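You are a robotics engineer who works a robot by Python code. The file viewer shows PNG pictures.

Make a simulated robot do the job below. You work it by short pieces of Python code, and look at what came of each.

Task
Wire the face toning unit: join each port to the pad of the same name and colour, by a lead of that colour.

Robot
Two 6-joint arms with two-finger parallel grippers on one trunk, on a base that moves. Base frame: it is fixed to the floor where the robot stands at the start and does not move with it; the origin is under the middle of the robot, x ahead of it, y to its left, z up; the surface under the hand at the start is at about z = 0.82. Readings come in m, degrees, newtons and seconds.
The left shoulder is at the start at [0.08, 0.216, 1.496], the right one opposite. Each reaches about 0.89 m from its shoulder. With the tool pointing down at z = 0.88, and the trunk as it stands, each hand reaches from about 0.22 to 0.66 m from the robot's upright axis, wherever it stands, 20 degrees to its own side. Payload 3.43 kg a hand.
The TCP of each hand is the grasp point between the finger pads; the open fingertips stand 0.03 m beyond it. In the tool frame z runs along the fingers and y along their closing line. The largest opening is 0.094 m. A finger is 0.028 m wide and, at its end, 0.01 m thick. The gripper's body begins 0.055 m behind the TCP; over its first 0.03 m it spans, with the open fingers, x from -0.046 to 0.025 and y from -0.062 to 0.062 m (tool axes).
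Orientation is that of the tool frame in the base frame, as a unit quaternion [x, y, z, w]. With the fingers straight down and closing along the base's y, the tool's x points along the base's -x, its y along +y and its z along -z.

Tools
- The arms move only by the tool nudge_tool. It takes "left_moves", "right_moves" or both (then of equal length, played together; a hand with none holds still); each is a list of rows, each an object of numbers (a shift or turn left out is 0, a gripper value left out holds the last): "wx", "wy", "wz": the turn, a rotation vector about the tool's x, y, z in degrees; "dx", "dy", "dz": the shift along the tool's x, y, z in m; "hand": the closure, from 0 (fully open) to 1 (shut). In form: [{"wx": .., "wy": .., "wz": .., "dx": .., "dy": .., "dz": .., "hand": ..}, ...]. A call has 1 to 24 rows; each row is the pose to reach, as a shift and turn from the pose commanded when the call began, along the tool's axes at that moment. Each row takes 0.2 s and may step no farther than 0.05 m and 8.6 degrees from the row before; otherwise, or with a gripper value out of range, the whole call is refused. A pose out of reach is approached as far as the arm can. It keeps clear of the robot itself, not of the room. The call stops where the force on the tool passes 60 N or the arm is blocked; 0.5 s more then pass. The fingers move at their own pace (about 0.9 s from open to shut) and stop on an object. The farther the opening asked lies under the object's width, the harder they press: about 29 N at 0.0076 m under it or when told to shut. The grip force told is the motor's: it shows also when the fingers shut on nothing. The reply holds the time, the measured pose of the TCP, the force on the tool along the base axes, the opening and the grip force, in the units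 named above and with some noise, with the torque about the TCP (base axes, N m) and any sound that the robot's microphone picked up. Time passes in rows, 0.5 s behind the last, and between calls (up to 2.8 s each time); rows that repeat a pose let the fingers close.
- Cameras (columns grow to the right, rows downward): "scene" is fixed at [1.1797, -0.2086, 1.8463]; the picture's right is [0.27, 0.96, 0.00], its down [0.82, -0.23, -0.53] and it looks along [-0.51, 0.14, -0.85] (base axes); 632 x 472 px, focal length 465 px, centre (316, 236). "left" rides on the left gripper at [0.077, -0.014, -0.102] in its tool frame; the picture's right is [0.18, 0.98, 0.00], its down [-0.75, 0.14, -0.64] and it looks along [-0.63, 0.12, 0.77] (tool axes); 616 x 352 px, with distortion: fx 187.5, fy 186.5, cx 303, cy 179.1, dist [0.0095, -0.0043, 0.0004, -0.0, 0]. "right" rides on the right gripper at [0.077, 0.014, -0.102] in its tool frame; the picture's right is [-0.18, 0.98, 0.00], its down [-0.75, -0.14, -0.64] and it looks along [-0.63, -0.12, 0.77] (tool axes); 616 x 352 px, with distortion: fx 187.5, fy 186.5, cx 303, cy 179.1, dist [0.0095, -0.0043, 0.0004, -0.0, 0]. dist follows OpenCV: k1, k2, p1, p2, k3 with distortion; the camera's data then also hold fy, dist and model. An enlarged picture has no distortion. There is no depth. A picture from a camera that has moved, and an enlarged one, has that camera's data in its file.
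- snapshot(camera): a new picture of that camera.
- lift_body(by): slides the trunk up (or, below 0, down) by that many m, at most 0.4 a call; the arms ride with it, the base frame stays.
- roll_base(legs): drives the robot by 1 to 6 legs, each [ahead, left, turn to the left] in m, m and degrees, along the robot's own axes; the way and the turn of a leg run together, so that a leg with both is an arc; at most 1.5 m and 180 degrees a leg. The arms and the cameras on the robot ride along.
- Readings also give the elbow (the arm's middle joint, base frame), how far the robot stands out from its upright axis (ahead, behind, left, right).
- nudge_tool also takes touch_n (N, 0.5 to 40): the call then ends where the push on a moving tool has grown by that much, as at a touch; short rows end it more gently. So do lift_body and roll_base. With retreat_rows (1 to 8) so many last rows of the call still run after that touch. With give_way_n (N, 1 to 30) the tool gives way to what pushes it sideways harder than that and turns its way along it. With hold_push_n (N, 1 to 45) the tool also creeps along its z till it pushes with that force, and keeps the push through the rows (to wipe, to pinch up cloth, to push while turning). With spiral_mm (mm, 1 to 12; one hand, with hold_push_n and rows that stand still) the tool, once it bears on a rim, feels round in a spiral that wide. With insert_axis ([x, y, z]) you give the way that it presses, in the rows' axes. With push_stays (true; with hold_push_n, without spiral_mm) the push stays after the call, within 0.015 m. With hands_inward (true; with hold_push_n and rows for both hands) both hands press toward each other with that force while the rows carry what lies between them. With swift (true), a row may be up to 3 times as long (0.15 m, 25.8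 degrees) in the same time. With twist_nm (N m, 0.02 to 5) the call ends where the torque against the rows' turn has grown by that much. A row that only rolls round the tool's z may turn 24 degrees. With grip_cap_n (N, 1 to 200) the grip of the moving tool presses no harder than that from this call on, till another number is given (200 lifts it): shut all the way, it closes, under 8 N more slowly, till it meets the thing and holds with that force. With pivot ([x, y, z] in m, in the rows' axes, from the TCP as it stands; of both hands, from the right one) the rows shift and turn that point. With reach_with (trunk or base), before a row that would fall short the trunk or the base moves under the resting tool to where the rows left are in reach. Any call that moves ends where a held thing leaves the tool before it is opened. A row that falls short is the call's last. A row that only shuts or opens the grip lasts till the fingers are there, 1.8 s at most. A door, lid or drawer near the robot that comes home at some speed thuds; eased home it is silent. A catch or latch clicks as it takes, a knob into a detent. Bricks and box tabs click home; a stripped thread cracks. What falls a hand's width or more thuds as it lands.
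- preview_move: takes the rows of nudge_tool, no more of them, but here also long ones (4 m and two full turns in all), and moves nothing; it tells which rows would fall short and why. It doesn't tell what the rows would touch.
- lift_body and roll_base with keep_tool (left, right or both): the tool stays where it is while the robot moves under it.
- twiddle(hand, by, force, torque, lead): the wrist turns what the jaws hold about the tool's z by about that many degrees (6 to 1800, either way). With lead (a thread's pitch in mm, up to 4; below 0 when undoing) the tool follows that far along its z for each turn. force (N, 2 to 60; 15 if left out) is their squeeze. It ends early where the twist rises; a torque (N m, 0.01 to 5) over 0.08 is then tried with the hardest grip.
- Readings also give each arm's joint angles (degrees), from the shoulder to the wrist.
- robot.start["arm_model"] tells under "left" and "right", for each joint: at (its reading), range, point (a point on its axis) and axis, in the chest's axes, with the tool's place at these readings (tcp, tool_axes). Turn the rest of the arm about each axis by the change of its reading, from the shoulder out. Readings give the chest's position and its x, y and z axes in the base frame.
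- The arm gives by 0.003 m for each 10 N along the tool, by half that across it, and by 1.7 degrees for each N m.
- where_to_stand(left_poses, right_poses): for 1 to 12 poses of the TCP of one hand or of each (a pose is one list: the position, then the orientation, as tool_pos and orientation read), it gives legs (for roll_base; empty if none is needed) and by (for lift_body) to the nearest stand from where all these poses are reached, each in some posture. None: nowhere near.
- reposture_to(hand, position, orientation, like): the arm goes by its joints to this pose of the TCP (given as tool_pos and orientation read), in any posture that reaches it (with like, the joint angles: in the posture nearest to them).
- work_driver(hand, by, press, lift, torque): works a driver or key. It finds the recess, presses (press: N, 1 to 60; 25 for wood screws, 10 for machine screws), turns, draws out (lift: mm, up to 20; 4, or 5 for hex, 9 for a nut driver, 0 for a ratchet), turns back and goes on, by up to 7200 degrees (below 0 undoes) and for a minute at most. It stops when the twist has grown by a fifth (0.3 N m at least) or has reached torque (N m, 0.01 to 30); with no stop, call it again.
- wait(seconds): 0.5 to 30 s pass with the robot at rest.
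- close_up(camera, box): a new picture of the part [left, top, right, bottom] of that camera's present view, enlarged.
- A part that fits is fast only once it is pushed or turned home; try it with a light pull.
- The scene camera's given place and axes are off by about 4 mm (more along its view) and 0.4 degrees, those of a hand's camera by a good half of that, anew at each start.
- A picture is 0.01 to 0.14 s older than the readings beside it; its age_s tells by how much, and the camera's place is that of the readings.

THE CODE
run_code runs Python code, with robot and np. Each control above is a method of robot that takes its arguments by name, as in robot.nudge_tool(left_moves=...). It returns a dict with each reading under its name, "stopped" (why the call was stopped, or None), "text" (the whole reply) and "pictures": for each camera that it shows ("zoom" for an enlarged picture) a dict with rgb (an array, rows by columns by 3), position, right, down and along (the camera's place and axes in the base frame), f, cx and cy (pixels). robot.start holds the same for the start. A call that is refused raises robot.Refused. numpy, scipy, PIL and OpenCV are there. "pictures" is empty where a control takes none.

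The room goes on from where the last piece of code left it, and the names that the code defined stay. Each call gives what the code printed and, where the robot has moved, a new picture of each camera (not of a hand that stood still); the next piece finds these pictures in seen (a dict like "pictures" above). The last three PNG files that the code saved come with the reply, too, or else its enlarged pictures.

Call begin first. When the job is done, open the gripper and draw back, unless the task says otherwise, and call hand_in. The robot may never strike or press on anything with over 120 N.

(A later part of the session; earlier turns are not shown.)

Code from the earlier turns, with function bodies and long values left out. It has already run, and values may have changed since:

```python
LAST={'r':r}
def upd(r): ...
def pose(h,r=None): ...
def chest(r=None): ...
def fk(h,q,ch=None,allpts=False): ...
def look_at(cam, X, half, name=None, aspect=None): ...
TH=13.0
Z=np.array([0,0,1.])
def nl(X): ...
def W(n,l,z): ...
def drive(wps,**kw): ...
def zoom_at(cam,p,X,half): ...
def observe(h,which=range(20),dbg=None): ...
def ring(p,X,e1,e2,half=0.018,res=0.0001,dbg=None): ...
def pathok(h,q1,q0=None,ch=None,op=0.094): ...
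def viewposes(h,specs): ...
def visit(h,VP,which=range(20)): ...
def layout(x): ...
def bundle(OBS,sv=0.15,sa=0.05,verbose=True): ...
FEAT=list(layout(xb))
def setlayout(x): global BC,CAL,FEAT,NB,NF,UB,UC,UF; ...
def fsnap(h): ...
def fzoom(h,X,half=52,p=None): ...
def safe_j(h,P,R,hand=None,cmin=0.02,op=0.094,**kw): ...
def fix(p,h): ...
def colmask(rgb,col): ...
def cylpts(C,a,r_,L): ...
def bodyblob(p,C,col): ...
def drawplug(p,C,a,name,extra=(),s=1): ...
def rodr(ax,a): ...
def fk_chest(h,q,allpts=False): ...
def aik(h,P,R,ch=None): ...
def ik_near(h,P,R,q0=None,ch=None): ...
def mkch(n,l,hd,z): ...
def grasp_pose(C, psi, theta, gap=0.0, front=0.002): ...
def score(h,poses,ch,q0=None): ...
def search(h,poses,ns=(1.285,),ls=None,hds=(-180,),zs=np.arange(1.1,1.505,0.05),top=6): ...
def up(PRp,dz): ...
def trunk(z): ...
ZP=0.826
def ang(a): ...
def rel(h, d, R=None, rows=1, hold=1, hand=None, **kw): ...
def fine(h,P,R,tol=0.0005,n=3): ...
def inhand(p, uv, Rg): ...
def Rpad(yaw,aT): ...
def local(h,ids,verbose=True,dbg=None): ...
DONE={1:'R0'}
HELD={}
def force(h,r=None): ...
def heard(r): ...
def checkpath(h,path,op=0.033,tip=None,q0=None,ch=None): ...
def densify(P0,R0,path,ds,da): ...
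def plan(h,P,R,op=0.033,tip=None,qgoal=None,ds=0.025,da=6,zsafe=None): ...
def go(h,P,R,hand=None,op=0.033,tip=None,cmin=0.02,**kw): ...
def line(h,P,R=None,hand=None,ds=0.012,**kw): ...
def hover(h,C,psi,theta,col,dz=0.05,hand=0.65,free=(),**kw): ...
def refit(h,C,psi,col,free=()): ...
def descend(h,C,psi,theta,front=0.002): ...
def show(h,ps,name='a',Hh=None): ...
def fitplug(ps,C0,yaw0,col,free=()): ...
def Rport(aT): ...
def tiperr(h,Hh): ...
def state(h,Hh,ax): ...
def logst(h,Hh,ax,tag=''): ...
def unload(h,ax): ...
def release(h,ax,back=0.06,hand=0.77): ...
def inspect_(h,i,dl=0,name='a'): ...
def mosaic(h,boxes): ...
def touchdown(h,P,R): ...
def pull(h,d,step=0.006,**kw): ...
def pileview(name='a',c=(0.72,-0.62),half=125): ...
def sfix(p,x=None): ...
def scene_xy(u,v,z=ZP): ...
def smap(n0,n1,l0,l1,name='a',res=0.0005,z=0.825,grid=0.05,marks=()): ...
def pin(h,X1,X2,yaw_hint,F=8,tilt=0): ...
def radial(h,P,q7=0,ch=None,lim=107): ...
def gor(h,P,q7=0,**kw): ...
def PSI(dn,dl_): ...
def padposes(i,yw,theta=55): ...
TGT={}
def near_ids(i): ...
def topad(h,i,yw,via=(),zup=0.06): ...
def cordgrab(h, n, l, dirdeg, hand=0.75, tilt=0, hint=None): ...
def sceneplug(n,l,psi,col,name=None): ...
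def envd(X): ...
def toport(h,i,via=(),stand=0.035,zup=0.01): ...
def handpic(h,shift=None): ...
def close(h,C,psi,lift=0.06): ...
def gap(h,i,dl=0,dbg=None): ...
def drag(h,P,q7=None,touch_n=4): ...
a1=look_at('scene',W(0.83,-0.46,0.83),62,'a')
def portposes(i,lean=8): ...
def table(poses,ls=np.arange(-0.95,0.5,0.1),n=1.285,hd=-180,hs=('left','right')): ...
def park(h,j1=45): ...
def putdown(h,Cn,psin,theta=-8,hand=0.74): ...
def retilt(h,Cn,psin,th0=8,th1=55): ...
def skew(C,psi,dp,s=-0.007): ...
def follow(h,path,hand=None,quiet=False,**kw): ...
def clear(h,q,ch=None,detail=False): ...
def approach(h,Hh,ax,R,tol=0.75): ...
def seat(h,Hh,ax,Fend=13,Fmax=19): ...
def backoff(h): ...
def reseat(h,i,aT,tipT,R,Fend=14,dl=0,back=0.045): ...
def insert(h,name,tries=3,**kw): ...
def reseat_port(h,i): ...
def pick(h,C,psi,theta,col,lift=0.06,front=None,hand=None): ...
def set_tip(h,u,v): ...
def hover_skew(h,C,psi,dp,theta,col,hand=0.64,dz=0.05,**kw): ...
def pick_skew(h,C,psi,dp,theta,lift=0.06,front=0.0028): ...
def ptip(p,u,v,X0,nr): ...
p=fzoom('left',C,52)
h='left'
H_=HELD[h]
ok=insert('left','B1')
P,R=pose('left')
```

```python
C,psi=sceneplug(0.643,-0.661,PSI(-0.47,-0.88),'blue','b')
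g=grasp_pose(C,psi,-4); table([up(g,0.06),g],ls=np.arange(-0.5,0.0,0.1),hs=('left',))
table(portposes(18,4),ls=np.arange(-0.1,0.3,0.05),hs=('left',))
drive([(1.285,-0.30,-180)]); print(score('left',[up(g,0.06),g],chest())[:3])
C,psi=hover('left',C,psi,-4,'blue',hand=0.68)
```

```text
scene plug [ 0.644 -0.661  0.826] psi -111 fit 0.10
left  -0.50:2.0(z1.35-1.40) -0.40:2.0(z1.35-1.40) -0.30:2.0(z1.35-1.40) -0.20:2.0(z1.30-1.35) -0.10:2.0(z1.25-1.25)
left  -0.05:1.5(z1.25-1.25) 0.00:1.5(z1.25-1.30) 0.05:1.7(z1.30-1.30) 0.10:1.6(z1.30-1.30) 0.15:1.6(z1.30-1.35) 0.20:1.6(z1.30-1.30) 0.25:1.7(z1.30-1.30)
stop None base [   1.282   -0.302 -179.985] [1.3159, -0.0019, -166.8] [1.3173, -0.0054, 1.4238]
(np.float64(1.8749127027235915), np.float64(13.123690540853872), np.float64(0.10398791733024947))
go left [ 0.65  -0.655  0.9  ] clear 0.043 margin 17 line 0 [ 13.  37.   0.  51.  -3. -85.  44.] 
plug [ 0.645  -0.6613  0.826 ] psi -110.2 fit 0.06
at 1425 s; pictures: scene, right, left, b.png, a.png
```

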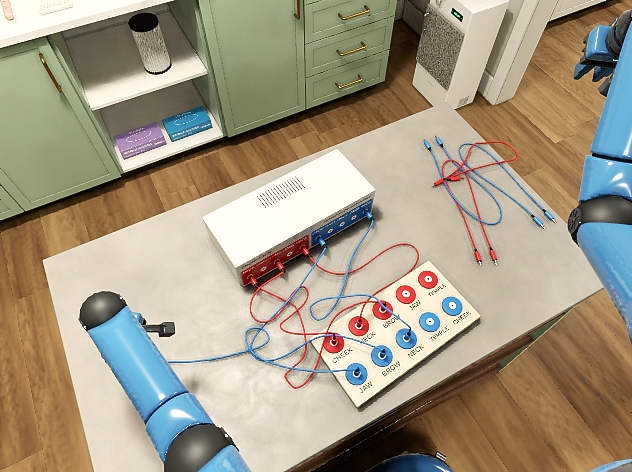

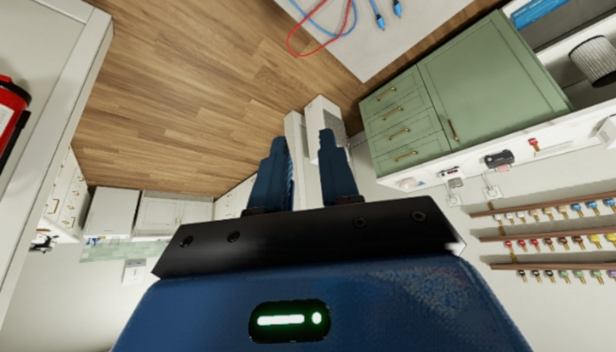

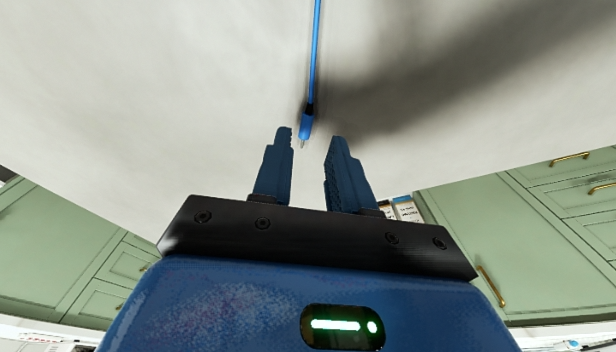

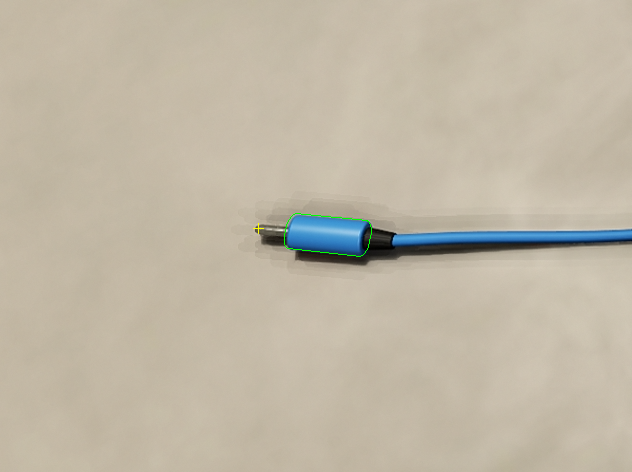

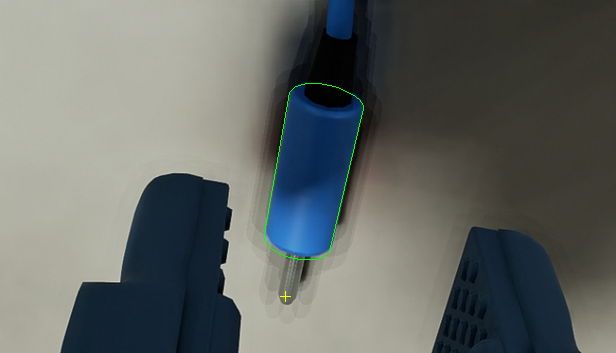

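```python
pick('left',C,psi,-4,'blue',lift=0.06)
h='left'; H_=HELD[h]
gor(h,W(0.66,-0.56,1.04),0,op=0.012,tip=H_['tip'])
drive([(1.285,-0.05,-180)]); print(force(h))
```

```text
touch True err mm [-2.  -0.6 -0.6] [-0.6 -0.2  0.1]
refit shift mm [-0.7  0.6  0. ] dpsi 0.6 fit 0.31
open 0.0106 tip [-0.0277  0.      0.0268]
lifted: open 0.0106 [ 0.2 -0.3  0.2] None
go left [ 0.661 -0.56   1.04 ] clear 0.075 margin 9 line 0 [   5.   29.    0.   90.   -0. -107.   -0.] 
stop None base [   1.285   -0.046 -179.761] [1.2623, 0.2412, -166.8] [1.2625, 0.2443, 1.4233]
[-0.5  0.2 -0.4]
at 1438 s; pictures: scene, right, left, a.png
```

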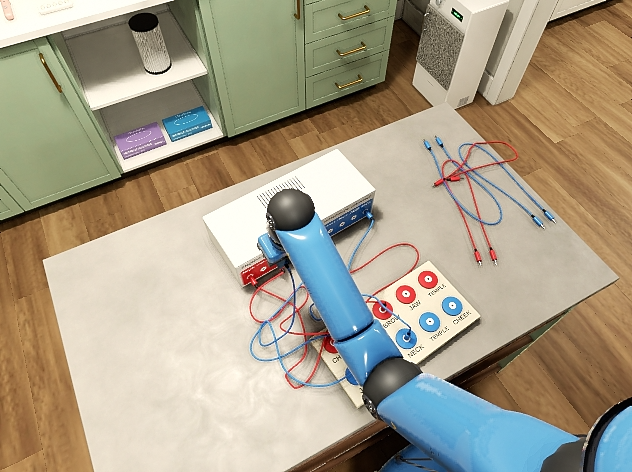

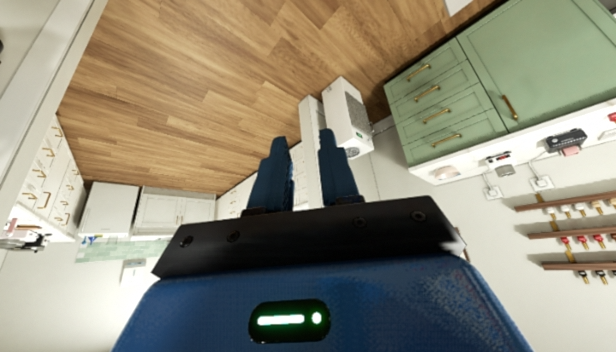

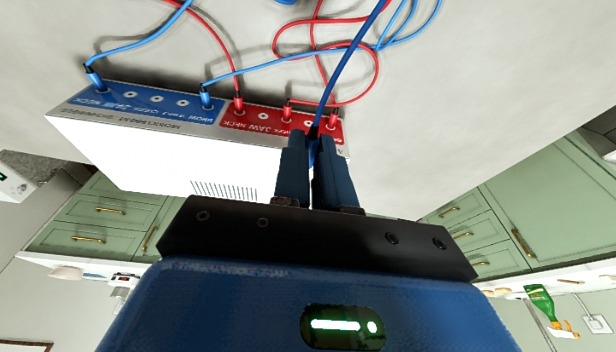

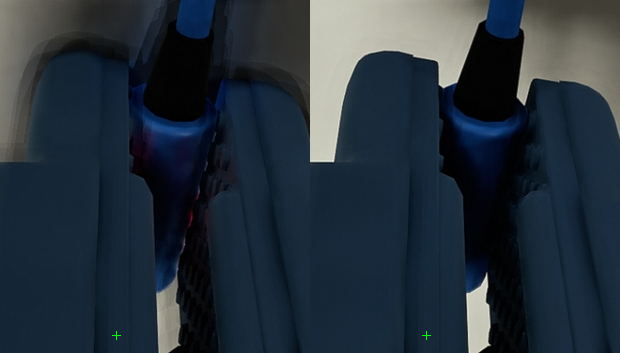

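```python
drive([(1.28,0.12,-180)]); print(force(h))
trunk(1.315); print(nl(pose(h)[0]), score(h,portposes(18,4),chest())[:3])
toport(h,18)
```

```text
stop None base [   1.278    0.119 -179.88 ] [1.2206, 0.4003, -167.0] [1.2186, 0.4033, 1.424]
[ 0.1  0.5 -0.1]
[ 0.6576 -0.1443  0.9313] (np.float64(1.7138115098352347), 11.568581952178562, np.float64(0.032990044955816575))
go left [ 0.611 -0.057  0.895] clear 0.031 margin 9 line 0 [  -5.   39.    0.   65.   -1. -100.   10.] 
 local [(16, np.float64(8.12)), (13, np.float64(8.09)), (11, np.float64(8.07))] offset nlz mm [-0.7182  0.0263 -1.6645] rms 0.8
at 1446 s; pictures: scene, right, left, a.png
```

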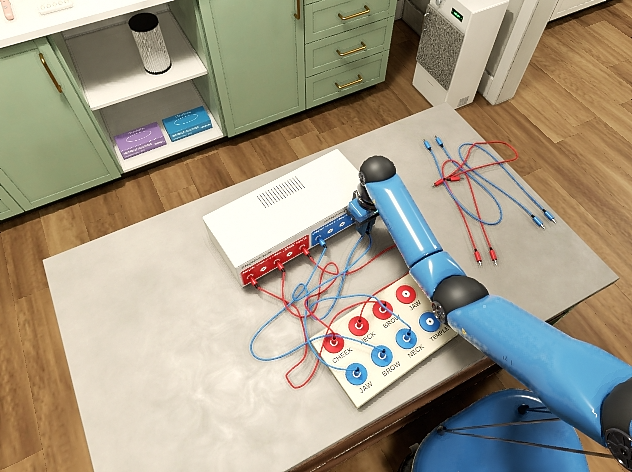

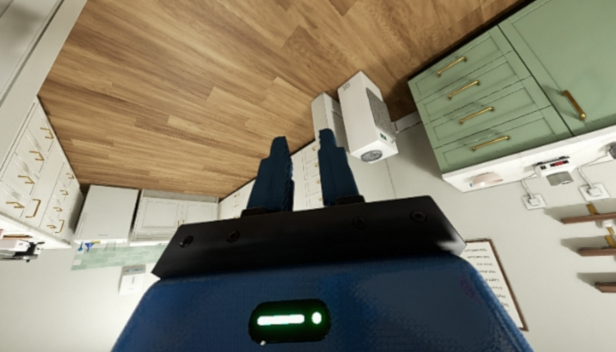

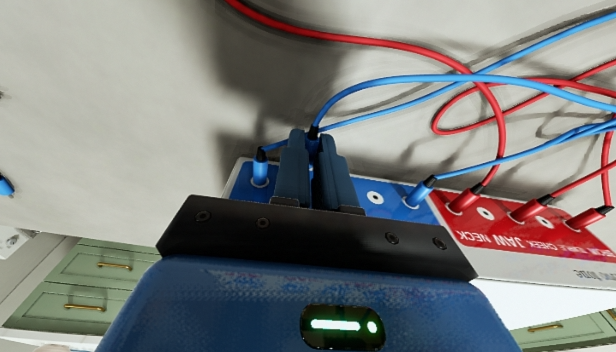

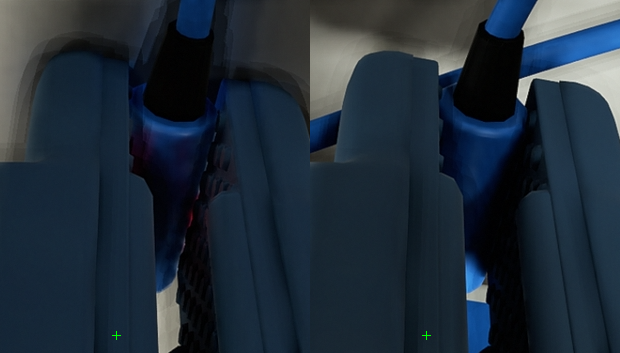

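```python
d2,ob=local(h,[16,13,11]); d3,ob=local(h,[16]); 
i,Hh,ax,R,d1=TGT[h]; dm=(d1+d2)/2*0.8; TGT[h]=(i,FEAT[i]+dm,ax,R,dm)
ok=insert('left','B1'); print(ok,DONE)
```

```text
local [(16, np.float64(8.12)), (13, np.float64(8.09)), (11, np.float64(8.07))] offset nlz mm [-0.7186  0.0258 -1.665 ] rms 0.8
 local [(16, np.float64(8.09))] offset nlz mm [-0.2663  0.379  -1.3532] rms 0.4
 start(2) depth -2.9 lat [ 0.  -0.1  0.5] Fax -0.1 Flat [ 0.1 -0.6 -0.2] open 0.0106  
 first depth 4.7 lat [-0.2  1.6  1.7] Fax 4.2 Flat [-0.   0.   0.4] open 0.0106  
  7.1/5N 8.2/9N 8.4/10N 12.1/8N*SNAP 13.1/11N 13.1/14N | lat [-0.1  1.2  0.2] Flat 2.3
 unloaded [ 0.67  0.1  -1.44]
 released None [ 0.8  0.9 -0.2]
gap (-0.28, 60)
True {1: 'R0', 14: 'R0', 2: 'R3', 10: 'R3', 19: 'B2', 7: 'B2', 15: 'B3', 6: 'B3', 0: 'R2', 12: 'R2', 5: 'B1', 18: 'B1'}
at 1463 s; pictures: scene, left, a.png
```

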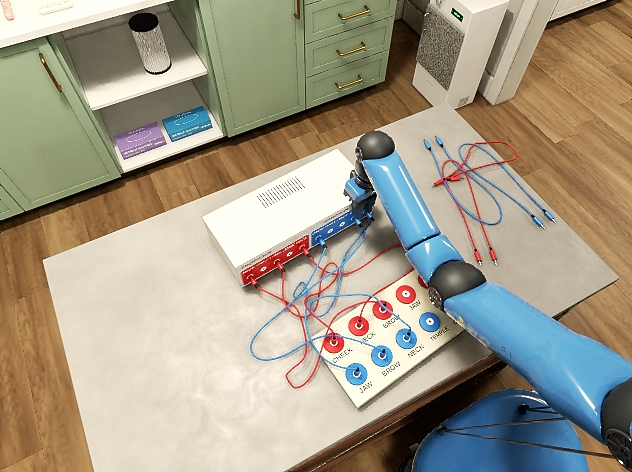

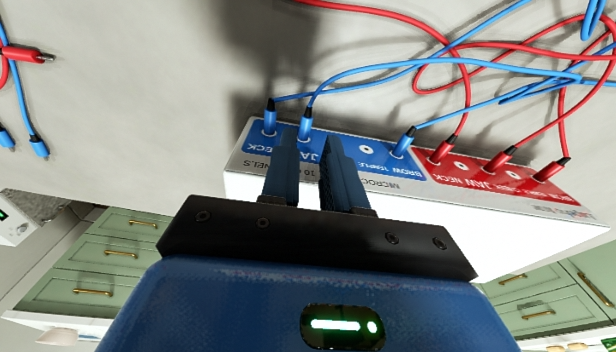

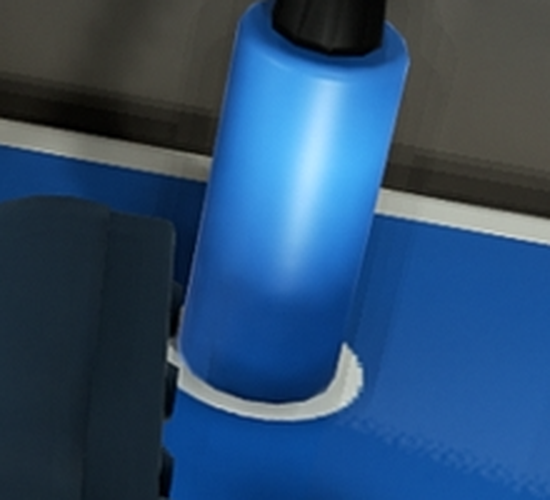

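```python
trunk(1.48); gor('left',W(0.85,-0.25,1.12),0)
ps=smap(0.33,0.90,0.02,0.56,'a',res=0.0005)
```

```text
go left [ 0.85  -0.249  1.12 ] clear 0.074 margin 5 joint 0 [  23.   -1.    0.  133.    0. -107.   -0.]
at 1470 s; pictures: scene, right, left, a.png
```

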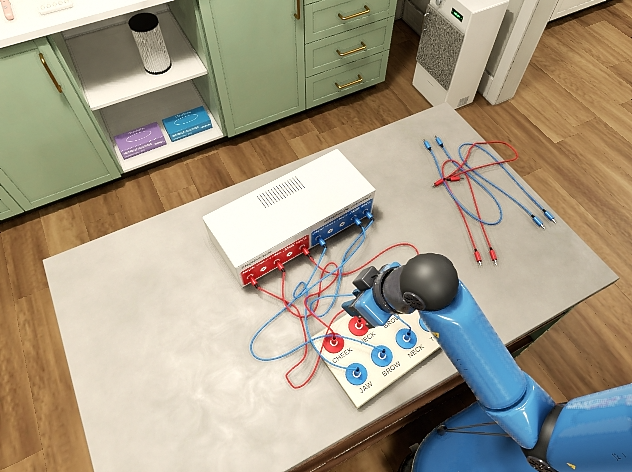

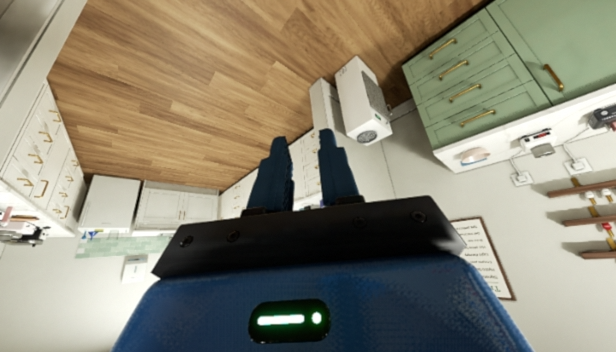

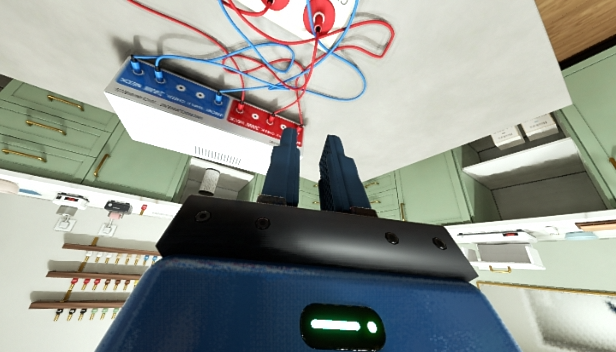

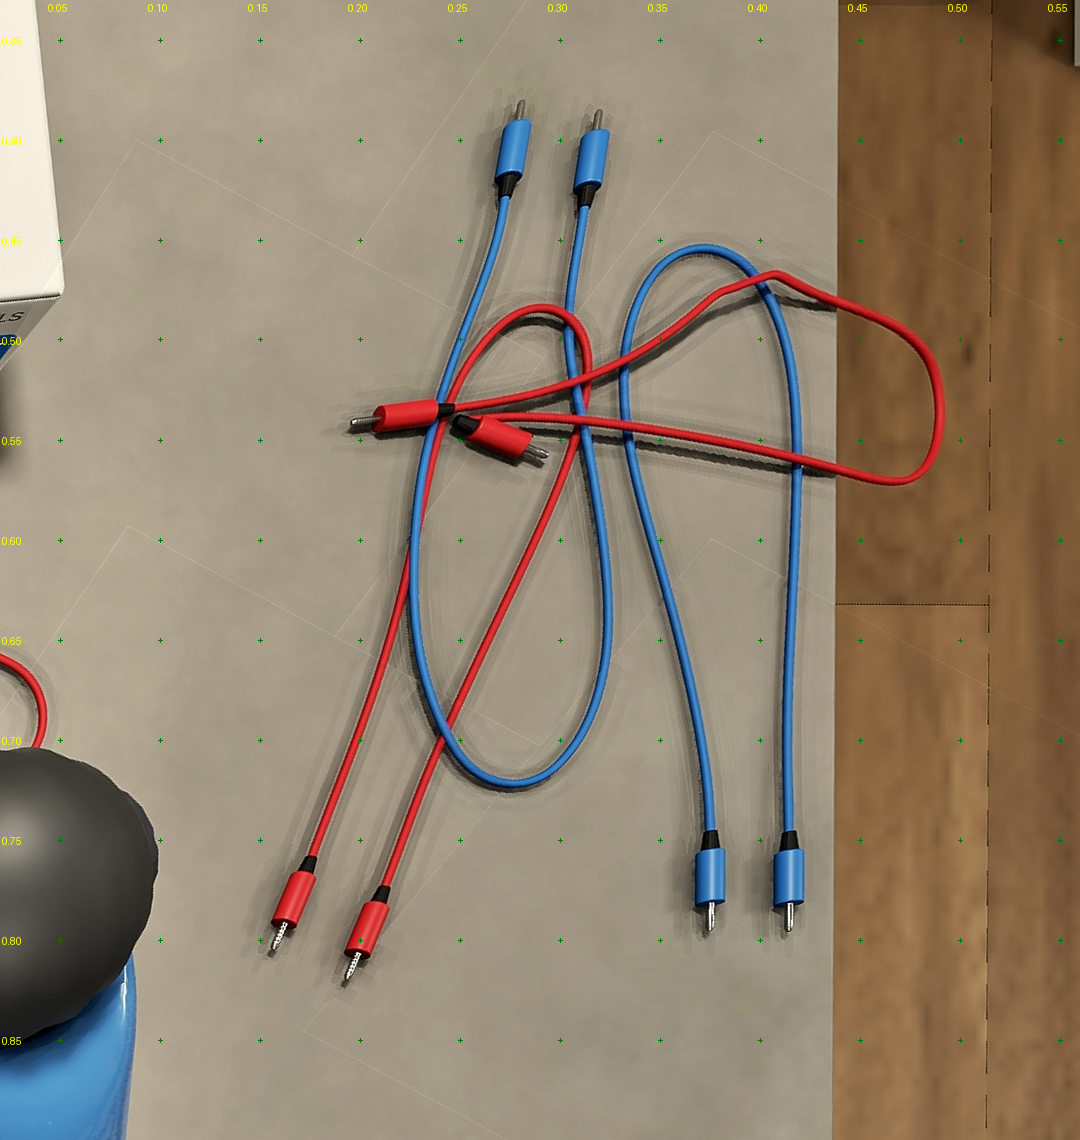

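```python
C,psi=sceneplug(0.537,0.222,PSI(0.15,-0.99),'red','b')
for nm,gg in [('R1A',grasp_pose(C,psi,55)),('R1A moved',grasp_pose(W(0.55,0.13,ZP),PSI(0,-1),55)),('B4L',grasp_pose(W(0.405,0.277,ZP),PSI(-0.98,0.2),55)),('R4L',grasp_pose(W(0.779,0.167,ZP),PSI(0.94,-0.34),55)),('B5L',grasp_pose(W(0.768,0.375,ZP),PSI(1,0),55))]:
    print(nm); table([up(gg,0.05),gg],ls=np.arange(-0.3,0.9,0.1))
for yw in (-20,0,20):
    print('pad3',yw); table(padposes(3,yw),ls=np.arange(-0.4,0.6,0.1))
```

```text
scene plug [0.538 0.222 0.826] psi -70 fit 0.84
R1A
left 
right 
R1A moved
left 
right  0.10:1.2(z1.15-1.15)
B4L
left  0.50:1.9(z1.20-1.20) 0.60:2.0(z1.15-1.15)
right  -0.20:1.3(z1.15-1.15) 0.00:1.5(z1.25-1.25) 0.10:2.0(z1.15-1.20) 0.20:2.0(z1.15-1.15)
R4L
left 
right 
B5L
left 
right 
pad3 -20
left  -0.40:2.0(z1.15-1.25) -0.30:1.6(z1.20-1.50) -0.20:1.7(z1.25-1.50) -0.10:2.0(z1.30-1.50) -0.00:2.0(z1.30-1.50) 0.10:2.0(z1.30-1.50) 0.20:2.0(z1.30-1.50) 0.30:2.0(z1.35-1.50) 0.40:2.0(z1.35-1.50) 0.50:2.0(z1.35-1.50)
right  -0.40:2.0(z1.30-1.50) -0.30:2.0(z1.30-1.50) -0.20:2.0(z1.30-1.50) -0.10:2.0(z1.35-1.50) -0.00:1.6(z1.35-1.50) 0.10:1.4(z1.35-1.45) 0.20:2.0(z1.30-1.35)
pad3 0
left  -0.40:2.0(z1.15-1.30) -0.30:1.5(z1.25-1.25) -0.20:1.5(z1.30-1.50) -0.10:1.9(z1.30-1.50) -0.00:2.0(z1.30-1.50) 0.10:2.0(z1.30-1.50) 0.20:2.0(z1.30-1.50) 0.30:2.0(z1.30-1.50) 0.40:2.0(z1.30-1.50) 0.50:2.0(z1.30-1.50)
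right  -0.40:2.0(z1.30-1.50) -0.30:2.0(z1.35-1.50) -0.20:2.0(z1.30-1.50) -0.10:2.0(z1.30-1.50) -0.00:1.8(z1.30-1.50) 0.20:1.6(z1.20-1.40) 0.30:2.0(z1.15-1.25)
pad3 20
left  -0.40:1.7(z1.15-1.15) -0.30:1.8(z1.30-1.35) -0.20:1.5(z1.35-1.50) -0.10:1.7(z1.35-1.50) -0.00:2.0(z1.35-1.50) 0.10:2.0(z1.30-1.50) 0.20:2.0(z1.30-1.50) 0.30:2.0(z1.30-1.50) 0.40:2.0(z1.30-1.50) 0.50:2.0(z1.25-1.50)
right  -0.40:2.0(z1.35-1.50) -0.30:2.0(z1.30-1.50) -0.20:2.0(z1.30-1.50) -0.10:2.0(z1.30-1.50) -0.00:2.0(z1.30-1.50) 0.10:1.7(z1.25-1.50) 0.20:1.7(z1.20-1.25) 0.30:2.0(z1.15-1.35)
at 1470 s; pictures: b.png
```

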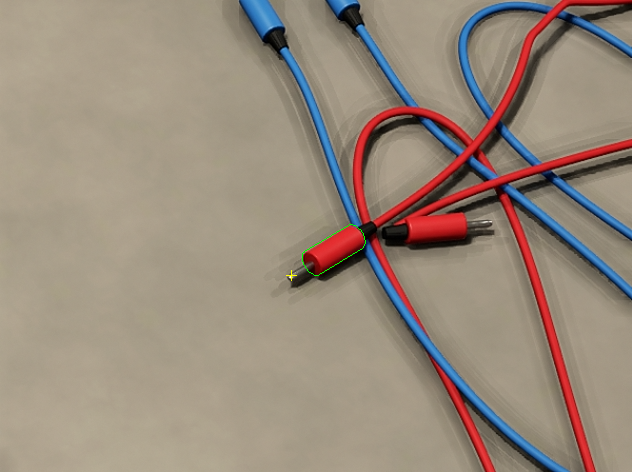

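```python
def tableE(poses,ns=np.arange(0.2,1.25,0.1),l=0.74,hd=-90,hs=('left','right')):
    for h in hs:
        s=''
        for n in ns:
            o=[(score(h,poses,mkch(n,l,hd,z)),z) for z in np.arange(1.15,1.505,0.05)]; o=[(b[0],z) for b,z in o if b and b[0]>1.2]
            if o: m=max(a for a,z in o); zs=[z for a,z in o if a>m-0.15]; s+=' %.2f:%.1f(z%.2f-%.2f)'%(n,m,min(zs),max(zs))
        print(' ',h,s)
for nm,gg in [('R1A',grasp_pose(C,psi,55)),('B4L',grasp_pose(W(0.405,0.277,ZP),PSI(-0.98,0.2),55)),('R4L',grasp_pose(W(0.779,0.167,ZP),PSI(0.94,-0.34),55)),('B5L',grasp_pose(W(0.768,0.375,ZP),PSI(1,0),55))]:
    print(nm); tableE([up(gg,0.05),gg])
for i in (3,8):
  for yw in (70,90,110):
    print('pad',i,yw); tableE(padposes(i,yw))
```

```text
R1A
  left  0.20:1.7(z1.40-1.50) 0.30:1.4(z1.45-1.50) 0.40:2.0(z1.25-1.50) 0.50:2.0(z1.15-1.50) 0.60:1.6(z1.15-1.50) 0.90:1.6(z1.15-1.15)
  right  0.20:1.5(z1.15-1.25) 0.50:1.9(z1.15-1.50) 0.60:2.0(z1.30-1.50) 0.80:1.9(z1.50-1.50) 0.90:2.0(z1.20-1.50) 1.00:2.0(z1.15-1.50) 1.10:2.0(z1.15-1.45) 1.20:2.0(z1.15-1.35)
B4L
  left  0.20:1.4(z1.45-1.45) 0.30:1.9(z1.45-1.45) 0.40:2.0(z1.35-1.45) 0.50:2.0(z1.25-1.45) 0.60:2.0(z1.25-1.40) 0.70:2.0(z1.20-1.35) 0.80:2.0(z1.15-1.25)
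  right  0.60:1.3(z1.45-1.45) 0.70:1.7(z1.45-1.45) 0.80:2.0(z1.40-1.45) 0.90:2.0(z1.30-1.45) 1.00:2.0(z1.25-1.45) 1.10:2.0(z1.25-1.40) 1.20:2.0(z1.20-1.30)
R4L
  left  0.20:2.0(z1.25-1.45) 0.30:2.0(z1.25-1.45) 0.40:2.0(z1.25-1.45) 0.50:2.0(z1.25-1.45) 0.60:2.0(z1.35-1.40) 0.70:1.8(z1.35-1.35)
  right  0.40:2.0(z1.15-1.25) 0.50:2.0(z1.20-1.35) 0.60:2.0(z1.25-1.40) 0.70:2.0(z1.25-1.45) 0.80:2.0(z1.25-1.45) 0.90:2.0(z1.25-1.45) 1.00:2.0(z1.30-1.45) 1.10:1.9(z1.35-1.40) 1.20:1.4(z1.30-1.30)
B5L
  left  0.20:2.0(z1.20-1.50) 0.30:2.0(z1.25-1.50) 0.40:2.0(z1.40-1.50) 0.50:1.9(z1.50-1.50) 0.60:1.4(z1.50-1.50)
  right  0.30:1.8(z1.15-1.30) 0.40:1.6(z1.15-1.20) 0.50:1.8(z1.20-1.50) 0.60:2.0(z1.20-1.50) 0.70:2.0(z1.20-1.50) 0.80:2.0(z1.35-1.50) 0.90:2.0(z1.50-1.50) 1.00:1.5(z1.50-1.50) 1.10:1.2(z1.50-1.50)
pad 3 70
  left  0.30:1.5(z1.15-1.15) 0.40:2.0(z1.15-1.25) 0.50:2.0(z1.15-1.35) 0.60:2.0(z1.15-1.35) 0.70:2.0(z1.15-1.35) 0.80:2.0(z1.15-1.30) 0.90:2.0(z1.15-1.20)
  right  0.80:2.0(z1.15-1.25) 0.90:2.0(z1.15-1.30) 1.00:2.0(z1.15-1.35) 1.10:2.0(z1.15-1.35) 1.20:2.0(z1.15-1.30)
pad 3 90
  left  0.30:2.0(z1.15-1.25) 0.40:2.0(z1.15-1.30) 0.50:2.0(z1.15-1.35) 0.60:2.0(z1.15-1.35) 0.70:2.0(z1.15-1.35) 0.80:2.0(z1.15-1.30) 0.90:1.8(z1.15-1.15)
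  right  0.70:2.0(z1.15-1.20) 0.80:2.0(z1.15-1.30) 0.90:2.0(z1.15-1.35) 1.00:2.0(z1.15-1.35) 1.10:2.0(z1.15-1.35) 1.20:2.0(z1.15-1.30)
pad 3 110
  left  0.20:1.3(z1.15-1.15) 0.30:2.0(z1.15-1.25) 0.40:2.0(z1.15-1.35) 0.50:2.0(z1.15-1.35) 0.60:2.0(z1.15-1.35) 0.70:2.0(z1.15-1.30) 0.80:2.0(z1.15-1.20)
  right  0.70:2.0(z1.15-1.25) 0.80:2.0(z1.15-1.30) 0.90:2.0(z1.15-1.35) 1.00:2.0(z1.15-1.35) 1.10:2.0(z1.15-1.30) 1.20:2.0(z1.15-1.25)
pad 8 70
  left  0.40:2.0(z1.15-1.20) 0.50:2.0(z1.15-1.30) 0.60:2.0(z1.15-1.35) 0.70:2.0(z1.15-1.35) 0.80:2.0(z1.15-1.35) 0.90:2.0(z1.15-1.30) 1.00:2.0(z1.15-1.20)
  right  0.80:1.6(z1.15-1.15) 0.90:2.0(z1.15-1.25) 1.00:2.0(z1.15-1.35) 1.10:2.0(z1.15-1.35) 1.20:2.0(z1.15-1.35)
pad 8 90
  left  0.30:1.3(z1.15-1.15) 0.40:2.0(z1.15-1.25) 0.50:2.0(z1.15-1.35) 0.60:2.0(z1.15-1.40) 0.70:2.0(z1.15-1.40) 0.80:2.0(z1.15-1.35) 0.90:2.0(z1.15-1.30) 1.00:1.7(z1.15-1.15)
  right  0.80:2.0(z1.15-1.25) 0.90:2.0(z1.15-1.35) 1.00:2.0(z1.15-1.35) 1.10:2.0(z1.15-1.40) 1.20:2.0(z1.15-1.35)
pad 8 110
  left  0.30:2.0(z1.15-1.15) 0.40:2.0(z1.15-1.30) 0.50:2.0(z1.15-1.35) 0.60:2.0(z1.15-1.35) 0.70:2.0(z1.15-1.35) 0.80:2.0(z1.15-1.30) 0.90:2.0(z1.15-1.20)
  right  0.70:1.4(z1.15-1.15) 0.80:2.0(z1.15-1.25) 0.90:2.0(z1.15-1.35) 1.00:2.0(z1.15-1.35) 1.10:2.0(z1.15-1.35) 1.20:2.0(z1.15-1.35)
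at 1470 s; pictures: none, as the robot has not moved
```

```python
park('left',j1=20); park('right',j1=20)
print(nl(pose('left')[0]),nl(pose('right')[0]), [ (k,v) for k,v in LAST['r'].items() if 'stands' in k or 'out' in k])
drive([(1.42,0.44,-180),(1.283,0.723,-135),(1.0,0.84,-90),(0.52,0.85,-90)])
```

```text
go left [ 0.588 -0.325  1.344] clear 0.107 margin 2 joint 0 [  20.   55.    0.   85.   -0. -110.    0.] 
go right [0.584 0.553 1.343] clear 0.318 margin 4 line 0 [  20.   55.    0.   85.   -0. -110.   -0.] 
[ 0.5874 -0.3238  1.3428] [0.5842 0.5533 1.3428] [("right joints allow a turn about the tool's z of", [170.0, -170.0]), ('stands out', [0.727, 0.377, 0.482, 0.481])]
stop None base [  0.515   0.819 -87.776] [0.315, 0.9163, -74.8] [0.3177, 0.9136, 1.4792]
at 1484 s; pictures: scene, right, left
```

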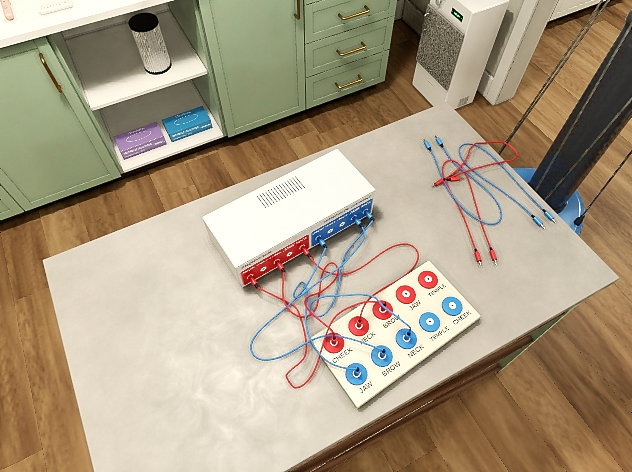

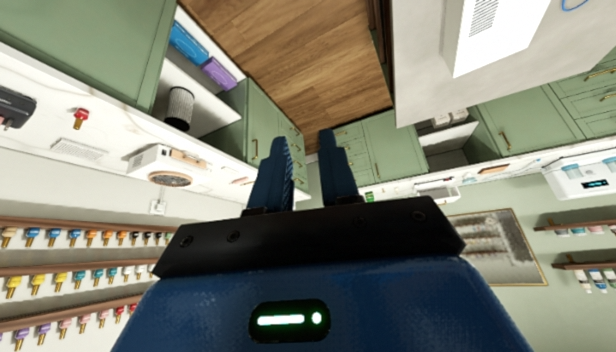

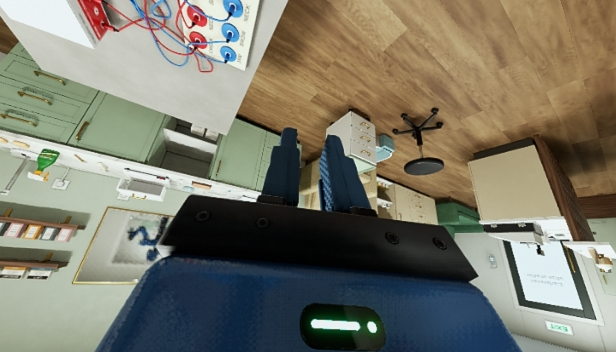

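```python
drive([(0.49,0.745,-90)]); trunk(1.33)
g=grasp_pose(C,psi,55); b=score('left',[up(g,0.05),g],chest()); print(b[:3],np.round(b[3][0]))
go('left',*up(g,0.05),hand=0.68,qgoal=b[3][0]); upd(robot.wait(seconds=0.5))
p=fzoom('left',C,52); zs=sfix(look_at('scene',C,50))
C1,a1,d1,e1=fitplug([p],C,psi,'red',free=('z','pitch')); drawplug(p,C1,a1,'a'); print(np.round(nl(C1),4),ang(a1),d1,e1)
```

```text
stop None base [  0.487   0.746 -90.009] [0.3046, 0.8373, -77.1] [0.3072, 0.8363, 1.4793]
(2, 36.36885968502203, np.float64(0.041788513018357204)) [ -36.   -5.    0.  111.  -38.  -65. -133.]
Traceback (most recent call last):
  File "code164", line 3, in <module>
    go('left',*up(g,0.05),hand=0.68,qgoal=b[3][0]); upd(robot.wait(seconds=0.5))
    ~~^^^^^^^^^^^^^^^^^^^^^^^^^^^^^^^^^^^^^^^^^^^^
  File "code49", line 38, in go
    r=follow(h,c[5],hand,quiet=True); print('go',h,np.round(nl(pose(h)[0]),3),'clear %.3f margin %.0f'%(c[1],c[2]),c[3],c[4],np.round(curq(h)),heard(r))
  File "code105", line 8, in follow
    assert 'every row is in reach' in t,t
           ^^^^^^^^^^^^^^^^^^^^^^^^^^^^
AssertionError: left hand would fall short: row 18, 19 (row 18: joint 6 at its end (1 is at the shoulder); short by 0.005 m and 47.0 degrees; another posture of the arm reaches the last pose; with reach_with the robot looks for a place from which the rows are in reach)
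at 1488 s; pictures: scene, right, left
```

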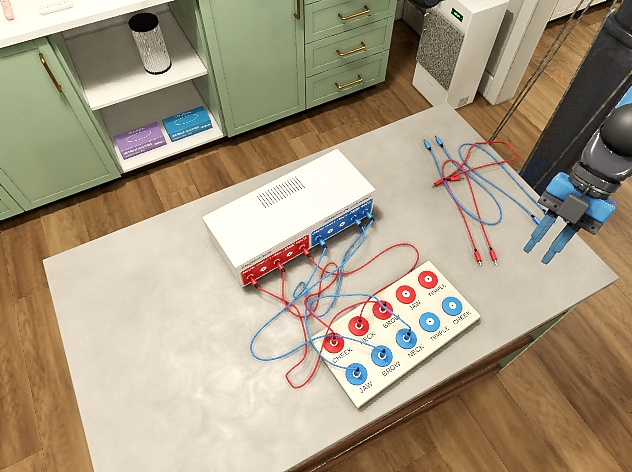

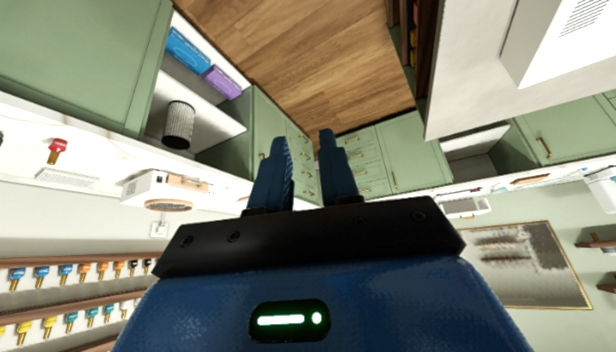

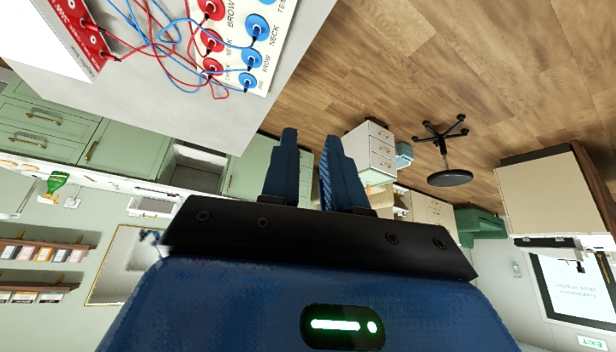

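```python
q1=b[3][0]; qm=q1.copy(); qm[1]+=14; qm[3]-=3; qm[4]=-10; qm[5]=-80; qm[6]=-100
Pm,Rm=fk('left',qm); print(nl(Pm))
go('left',Pm,Rm,qgoal=qm,hand=0.68,ds=0.03,da=7)
go('left',*up(g,0.05),hand=0.68,qgoal=q1); upd(robot.wait(seconds=0.5))
p=fzoom('left',C,52)
C1,a1,d1,e1=fitplug([p],C,psi,'red',free=('z','pitch')); drawplug(p,C1,a1,'a'); print(np.round(nl(C1),4),ang(a1),d1,e1)
```

```text
[0.4295 0.2332 0.9249]
go left [0.43  0.232 0.924] clear 0.043 margin 6 joint 0 [ -36.    9.    0.  107.  -10.  -80. -100.] 
go left [0.535 0.244 0.898] clear 0.040 margin 36 line 0 [ -37.   -5.    0.  111.  -39.  -65. -133.] 
[0.5391 0.2233 0.8269] -70.75279583346085 {'z': np.float64(0.8269173506844858), 'pitch': np.float64(-0.02614970638393093), 'r': 0.006, 'L': 0.026} 0.0531881872698857
at 1497 s; pictures: scene, left, a.png
```

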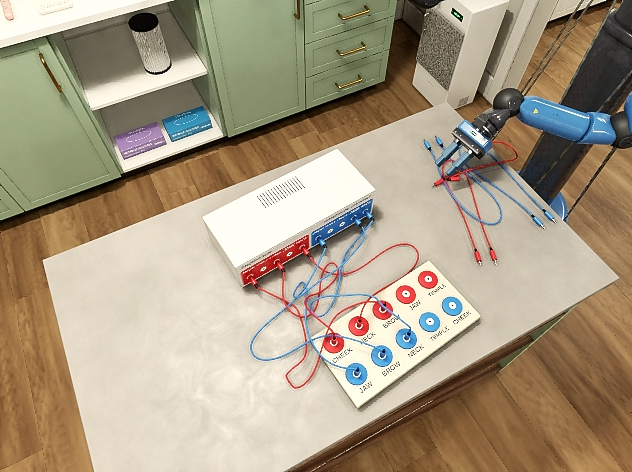

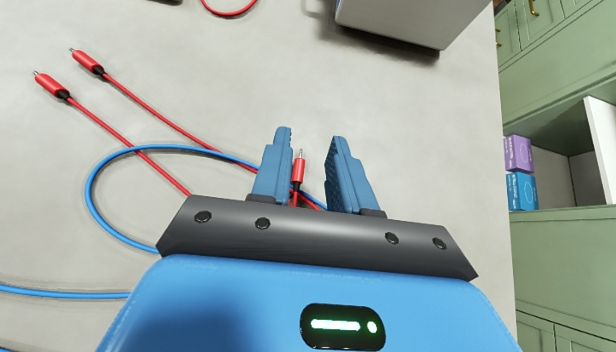

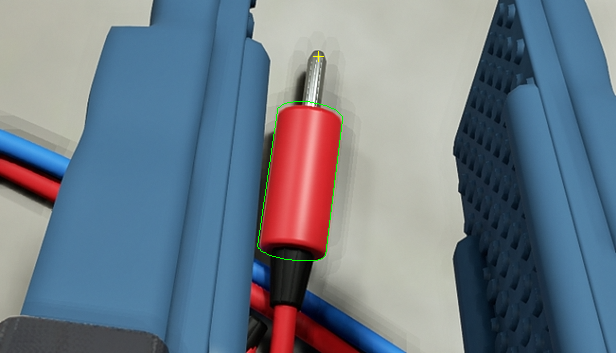

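```python
C,psi=refit('left',C,psi,'red'); C[:2]=(C[:2]+C1[:2])/2
pick('left',C,psi,55,'red',lift=0.05,front=0.002,hand=0.76)
```

```text
plug [0.5391 0.223  0.826 ] psi -70.6 fit 0.06
touch True err mm [-0.2 -0.4  0. ] [-0.3  0.3  1.7]
refit shift mm [-0.4  0.1  0. ] dpsi -1.1 fit 1.48
open 0.0106 tip [0.0086 0.     0.0515]
lifted: open 0.0106 [ 0.6 -0.8  0. ] None
at 1507 s; pictures: scene, left, a.png
```

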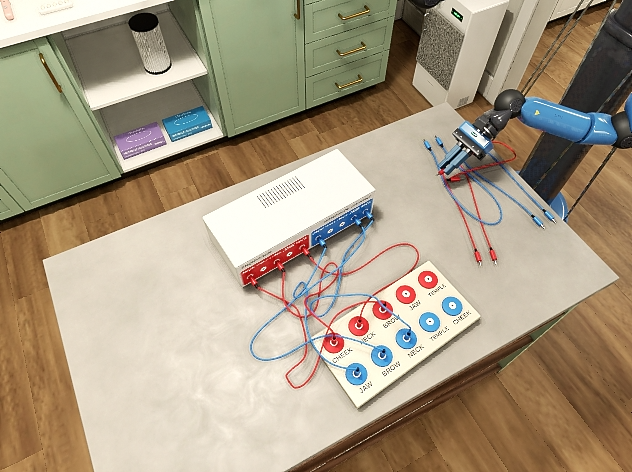

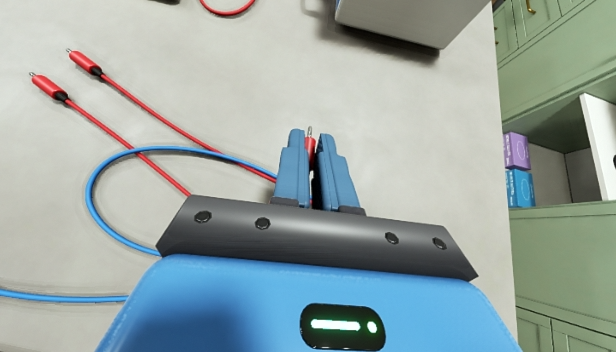

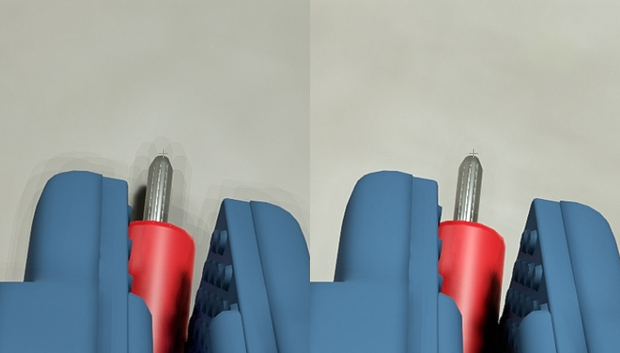

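```python
h='left'; set_tip(h,163,156)
print(score(h,padposes(3,90),chest())[:3])
topad(h,3,90,via=[W(0.70,0.09,0.94)])
```

```text
tip [0.0086 0.     0.0515] -> [0.0083 0.     0.0511]
(2, np.float64(23.891065799932043), np.float64(0.08478315367841603))
go left [0.699 0.114 0.988] clear 0.043 margin 26 line 0 [ -1.  19.   0. 106.  -1. -90.   1.] 
go left [ 0.787 -0.038  0.952] clear 0.060 margin 27 line 0 [  8.  43.   0.  59.   5. -66.  -9.] 
 local [(3, np.float64(8.12)), (4, np.float64(8.1)), (8, np.float64(8.13)), (9, np.float64(8.1))] offset nlz mm [-0.0456  1.3702 -0.1299] rms 0.41
at 1521 s; pictures: scene, left, a.png
```

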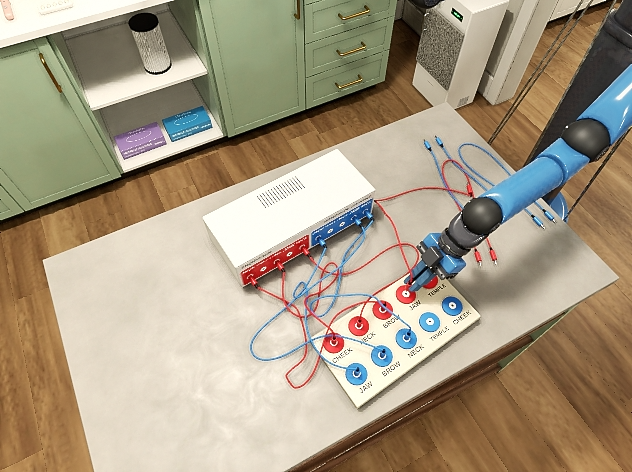

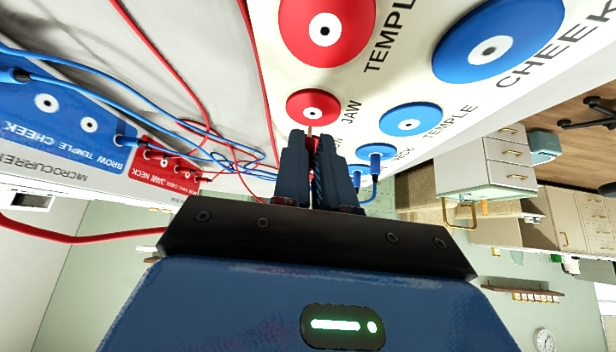

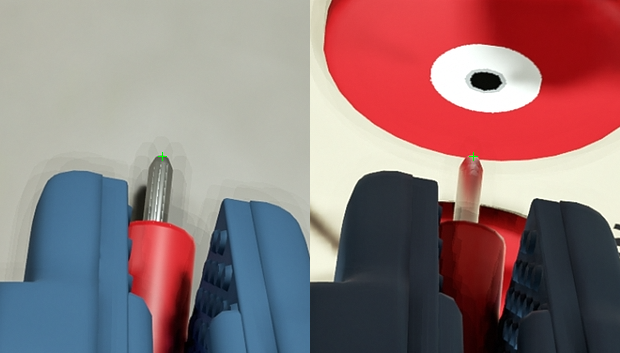

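```python
ok=insert('left','R1'); print(ok,DONE)
```

```text
start(2) depth -4.1 lat [-0.2  0.   0. ] Fax -0.1 Flat [0.3 0.  0. ] open 0.0105  
 first depth 4.6 lat [1. 0. 0.] Fax 3.0 Flat [ 1.2 -0.9  0. ] open 0.0105  
  7.4/5N 8.5/7N 7.5/10N 7.8/11N 9.5/13N 9.9/14N 13.3/13N*SNAP 13.2/15N | lat [-0.9 -0.3  0. ] Flat 2.2
 unloaded [ 0.51 -2.05  1.59]
 released None [-0.7 -0.7 -0.5]
gap (-0.32, 57)
True {1: 'R0', 14: 'R0', 2: 'R3', 10: 'R3', 19: 'B2', 7: 'B2', 15: 'B3', 6: 'B3', 0: 'R2', 12: 'R2', 5: 'B1', 18: 'B1', 3: 'R1'}
at 1541 s; pictures: scene, left, a.png
```

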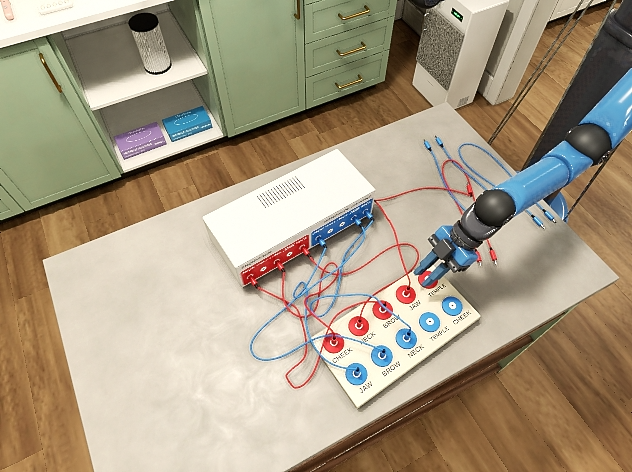

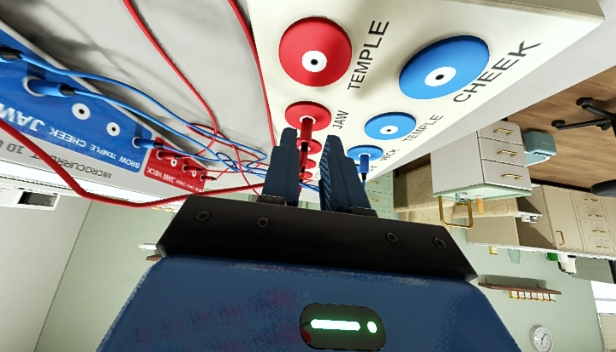

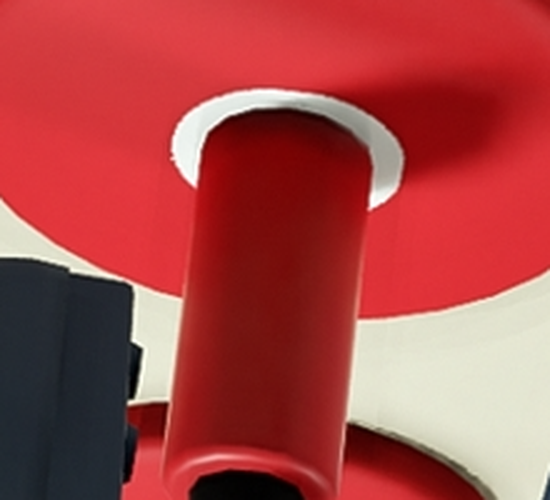

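```python
P,R=pose('left'); rel('left',-R[:,2]*0.03+Z*0.04,rows=4,touch_n=5)
gor('left',W(0.98,0.15,1.08),0)
ps=smap(0.33,0.90,-0.15,0.48,'a',res=0.0005)
```

```text
go left [0.981 0.15  1.08 ] clear 0.108 margin 9 line 0 [  28.   35.    0.  101.    0. -106.   -0.]
at 1547 s; pictures: scene, left, a.png
```

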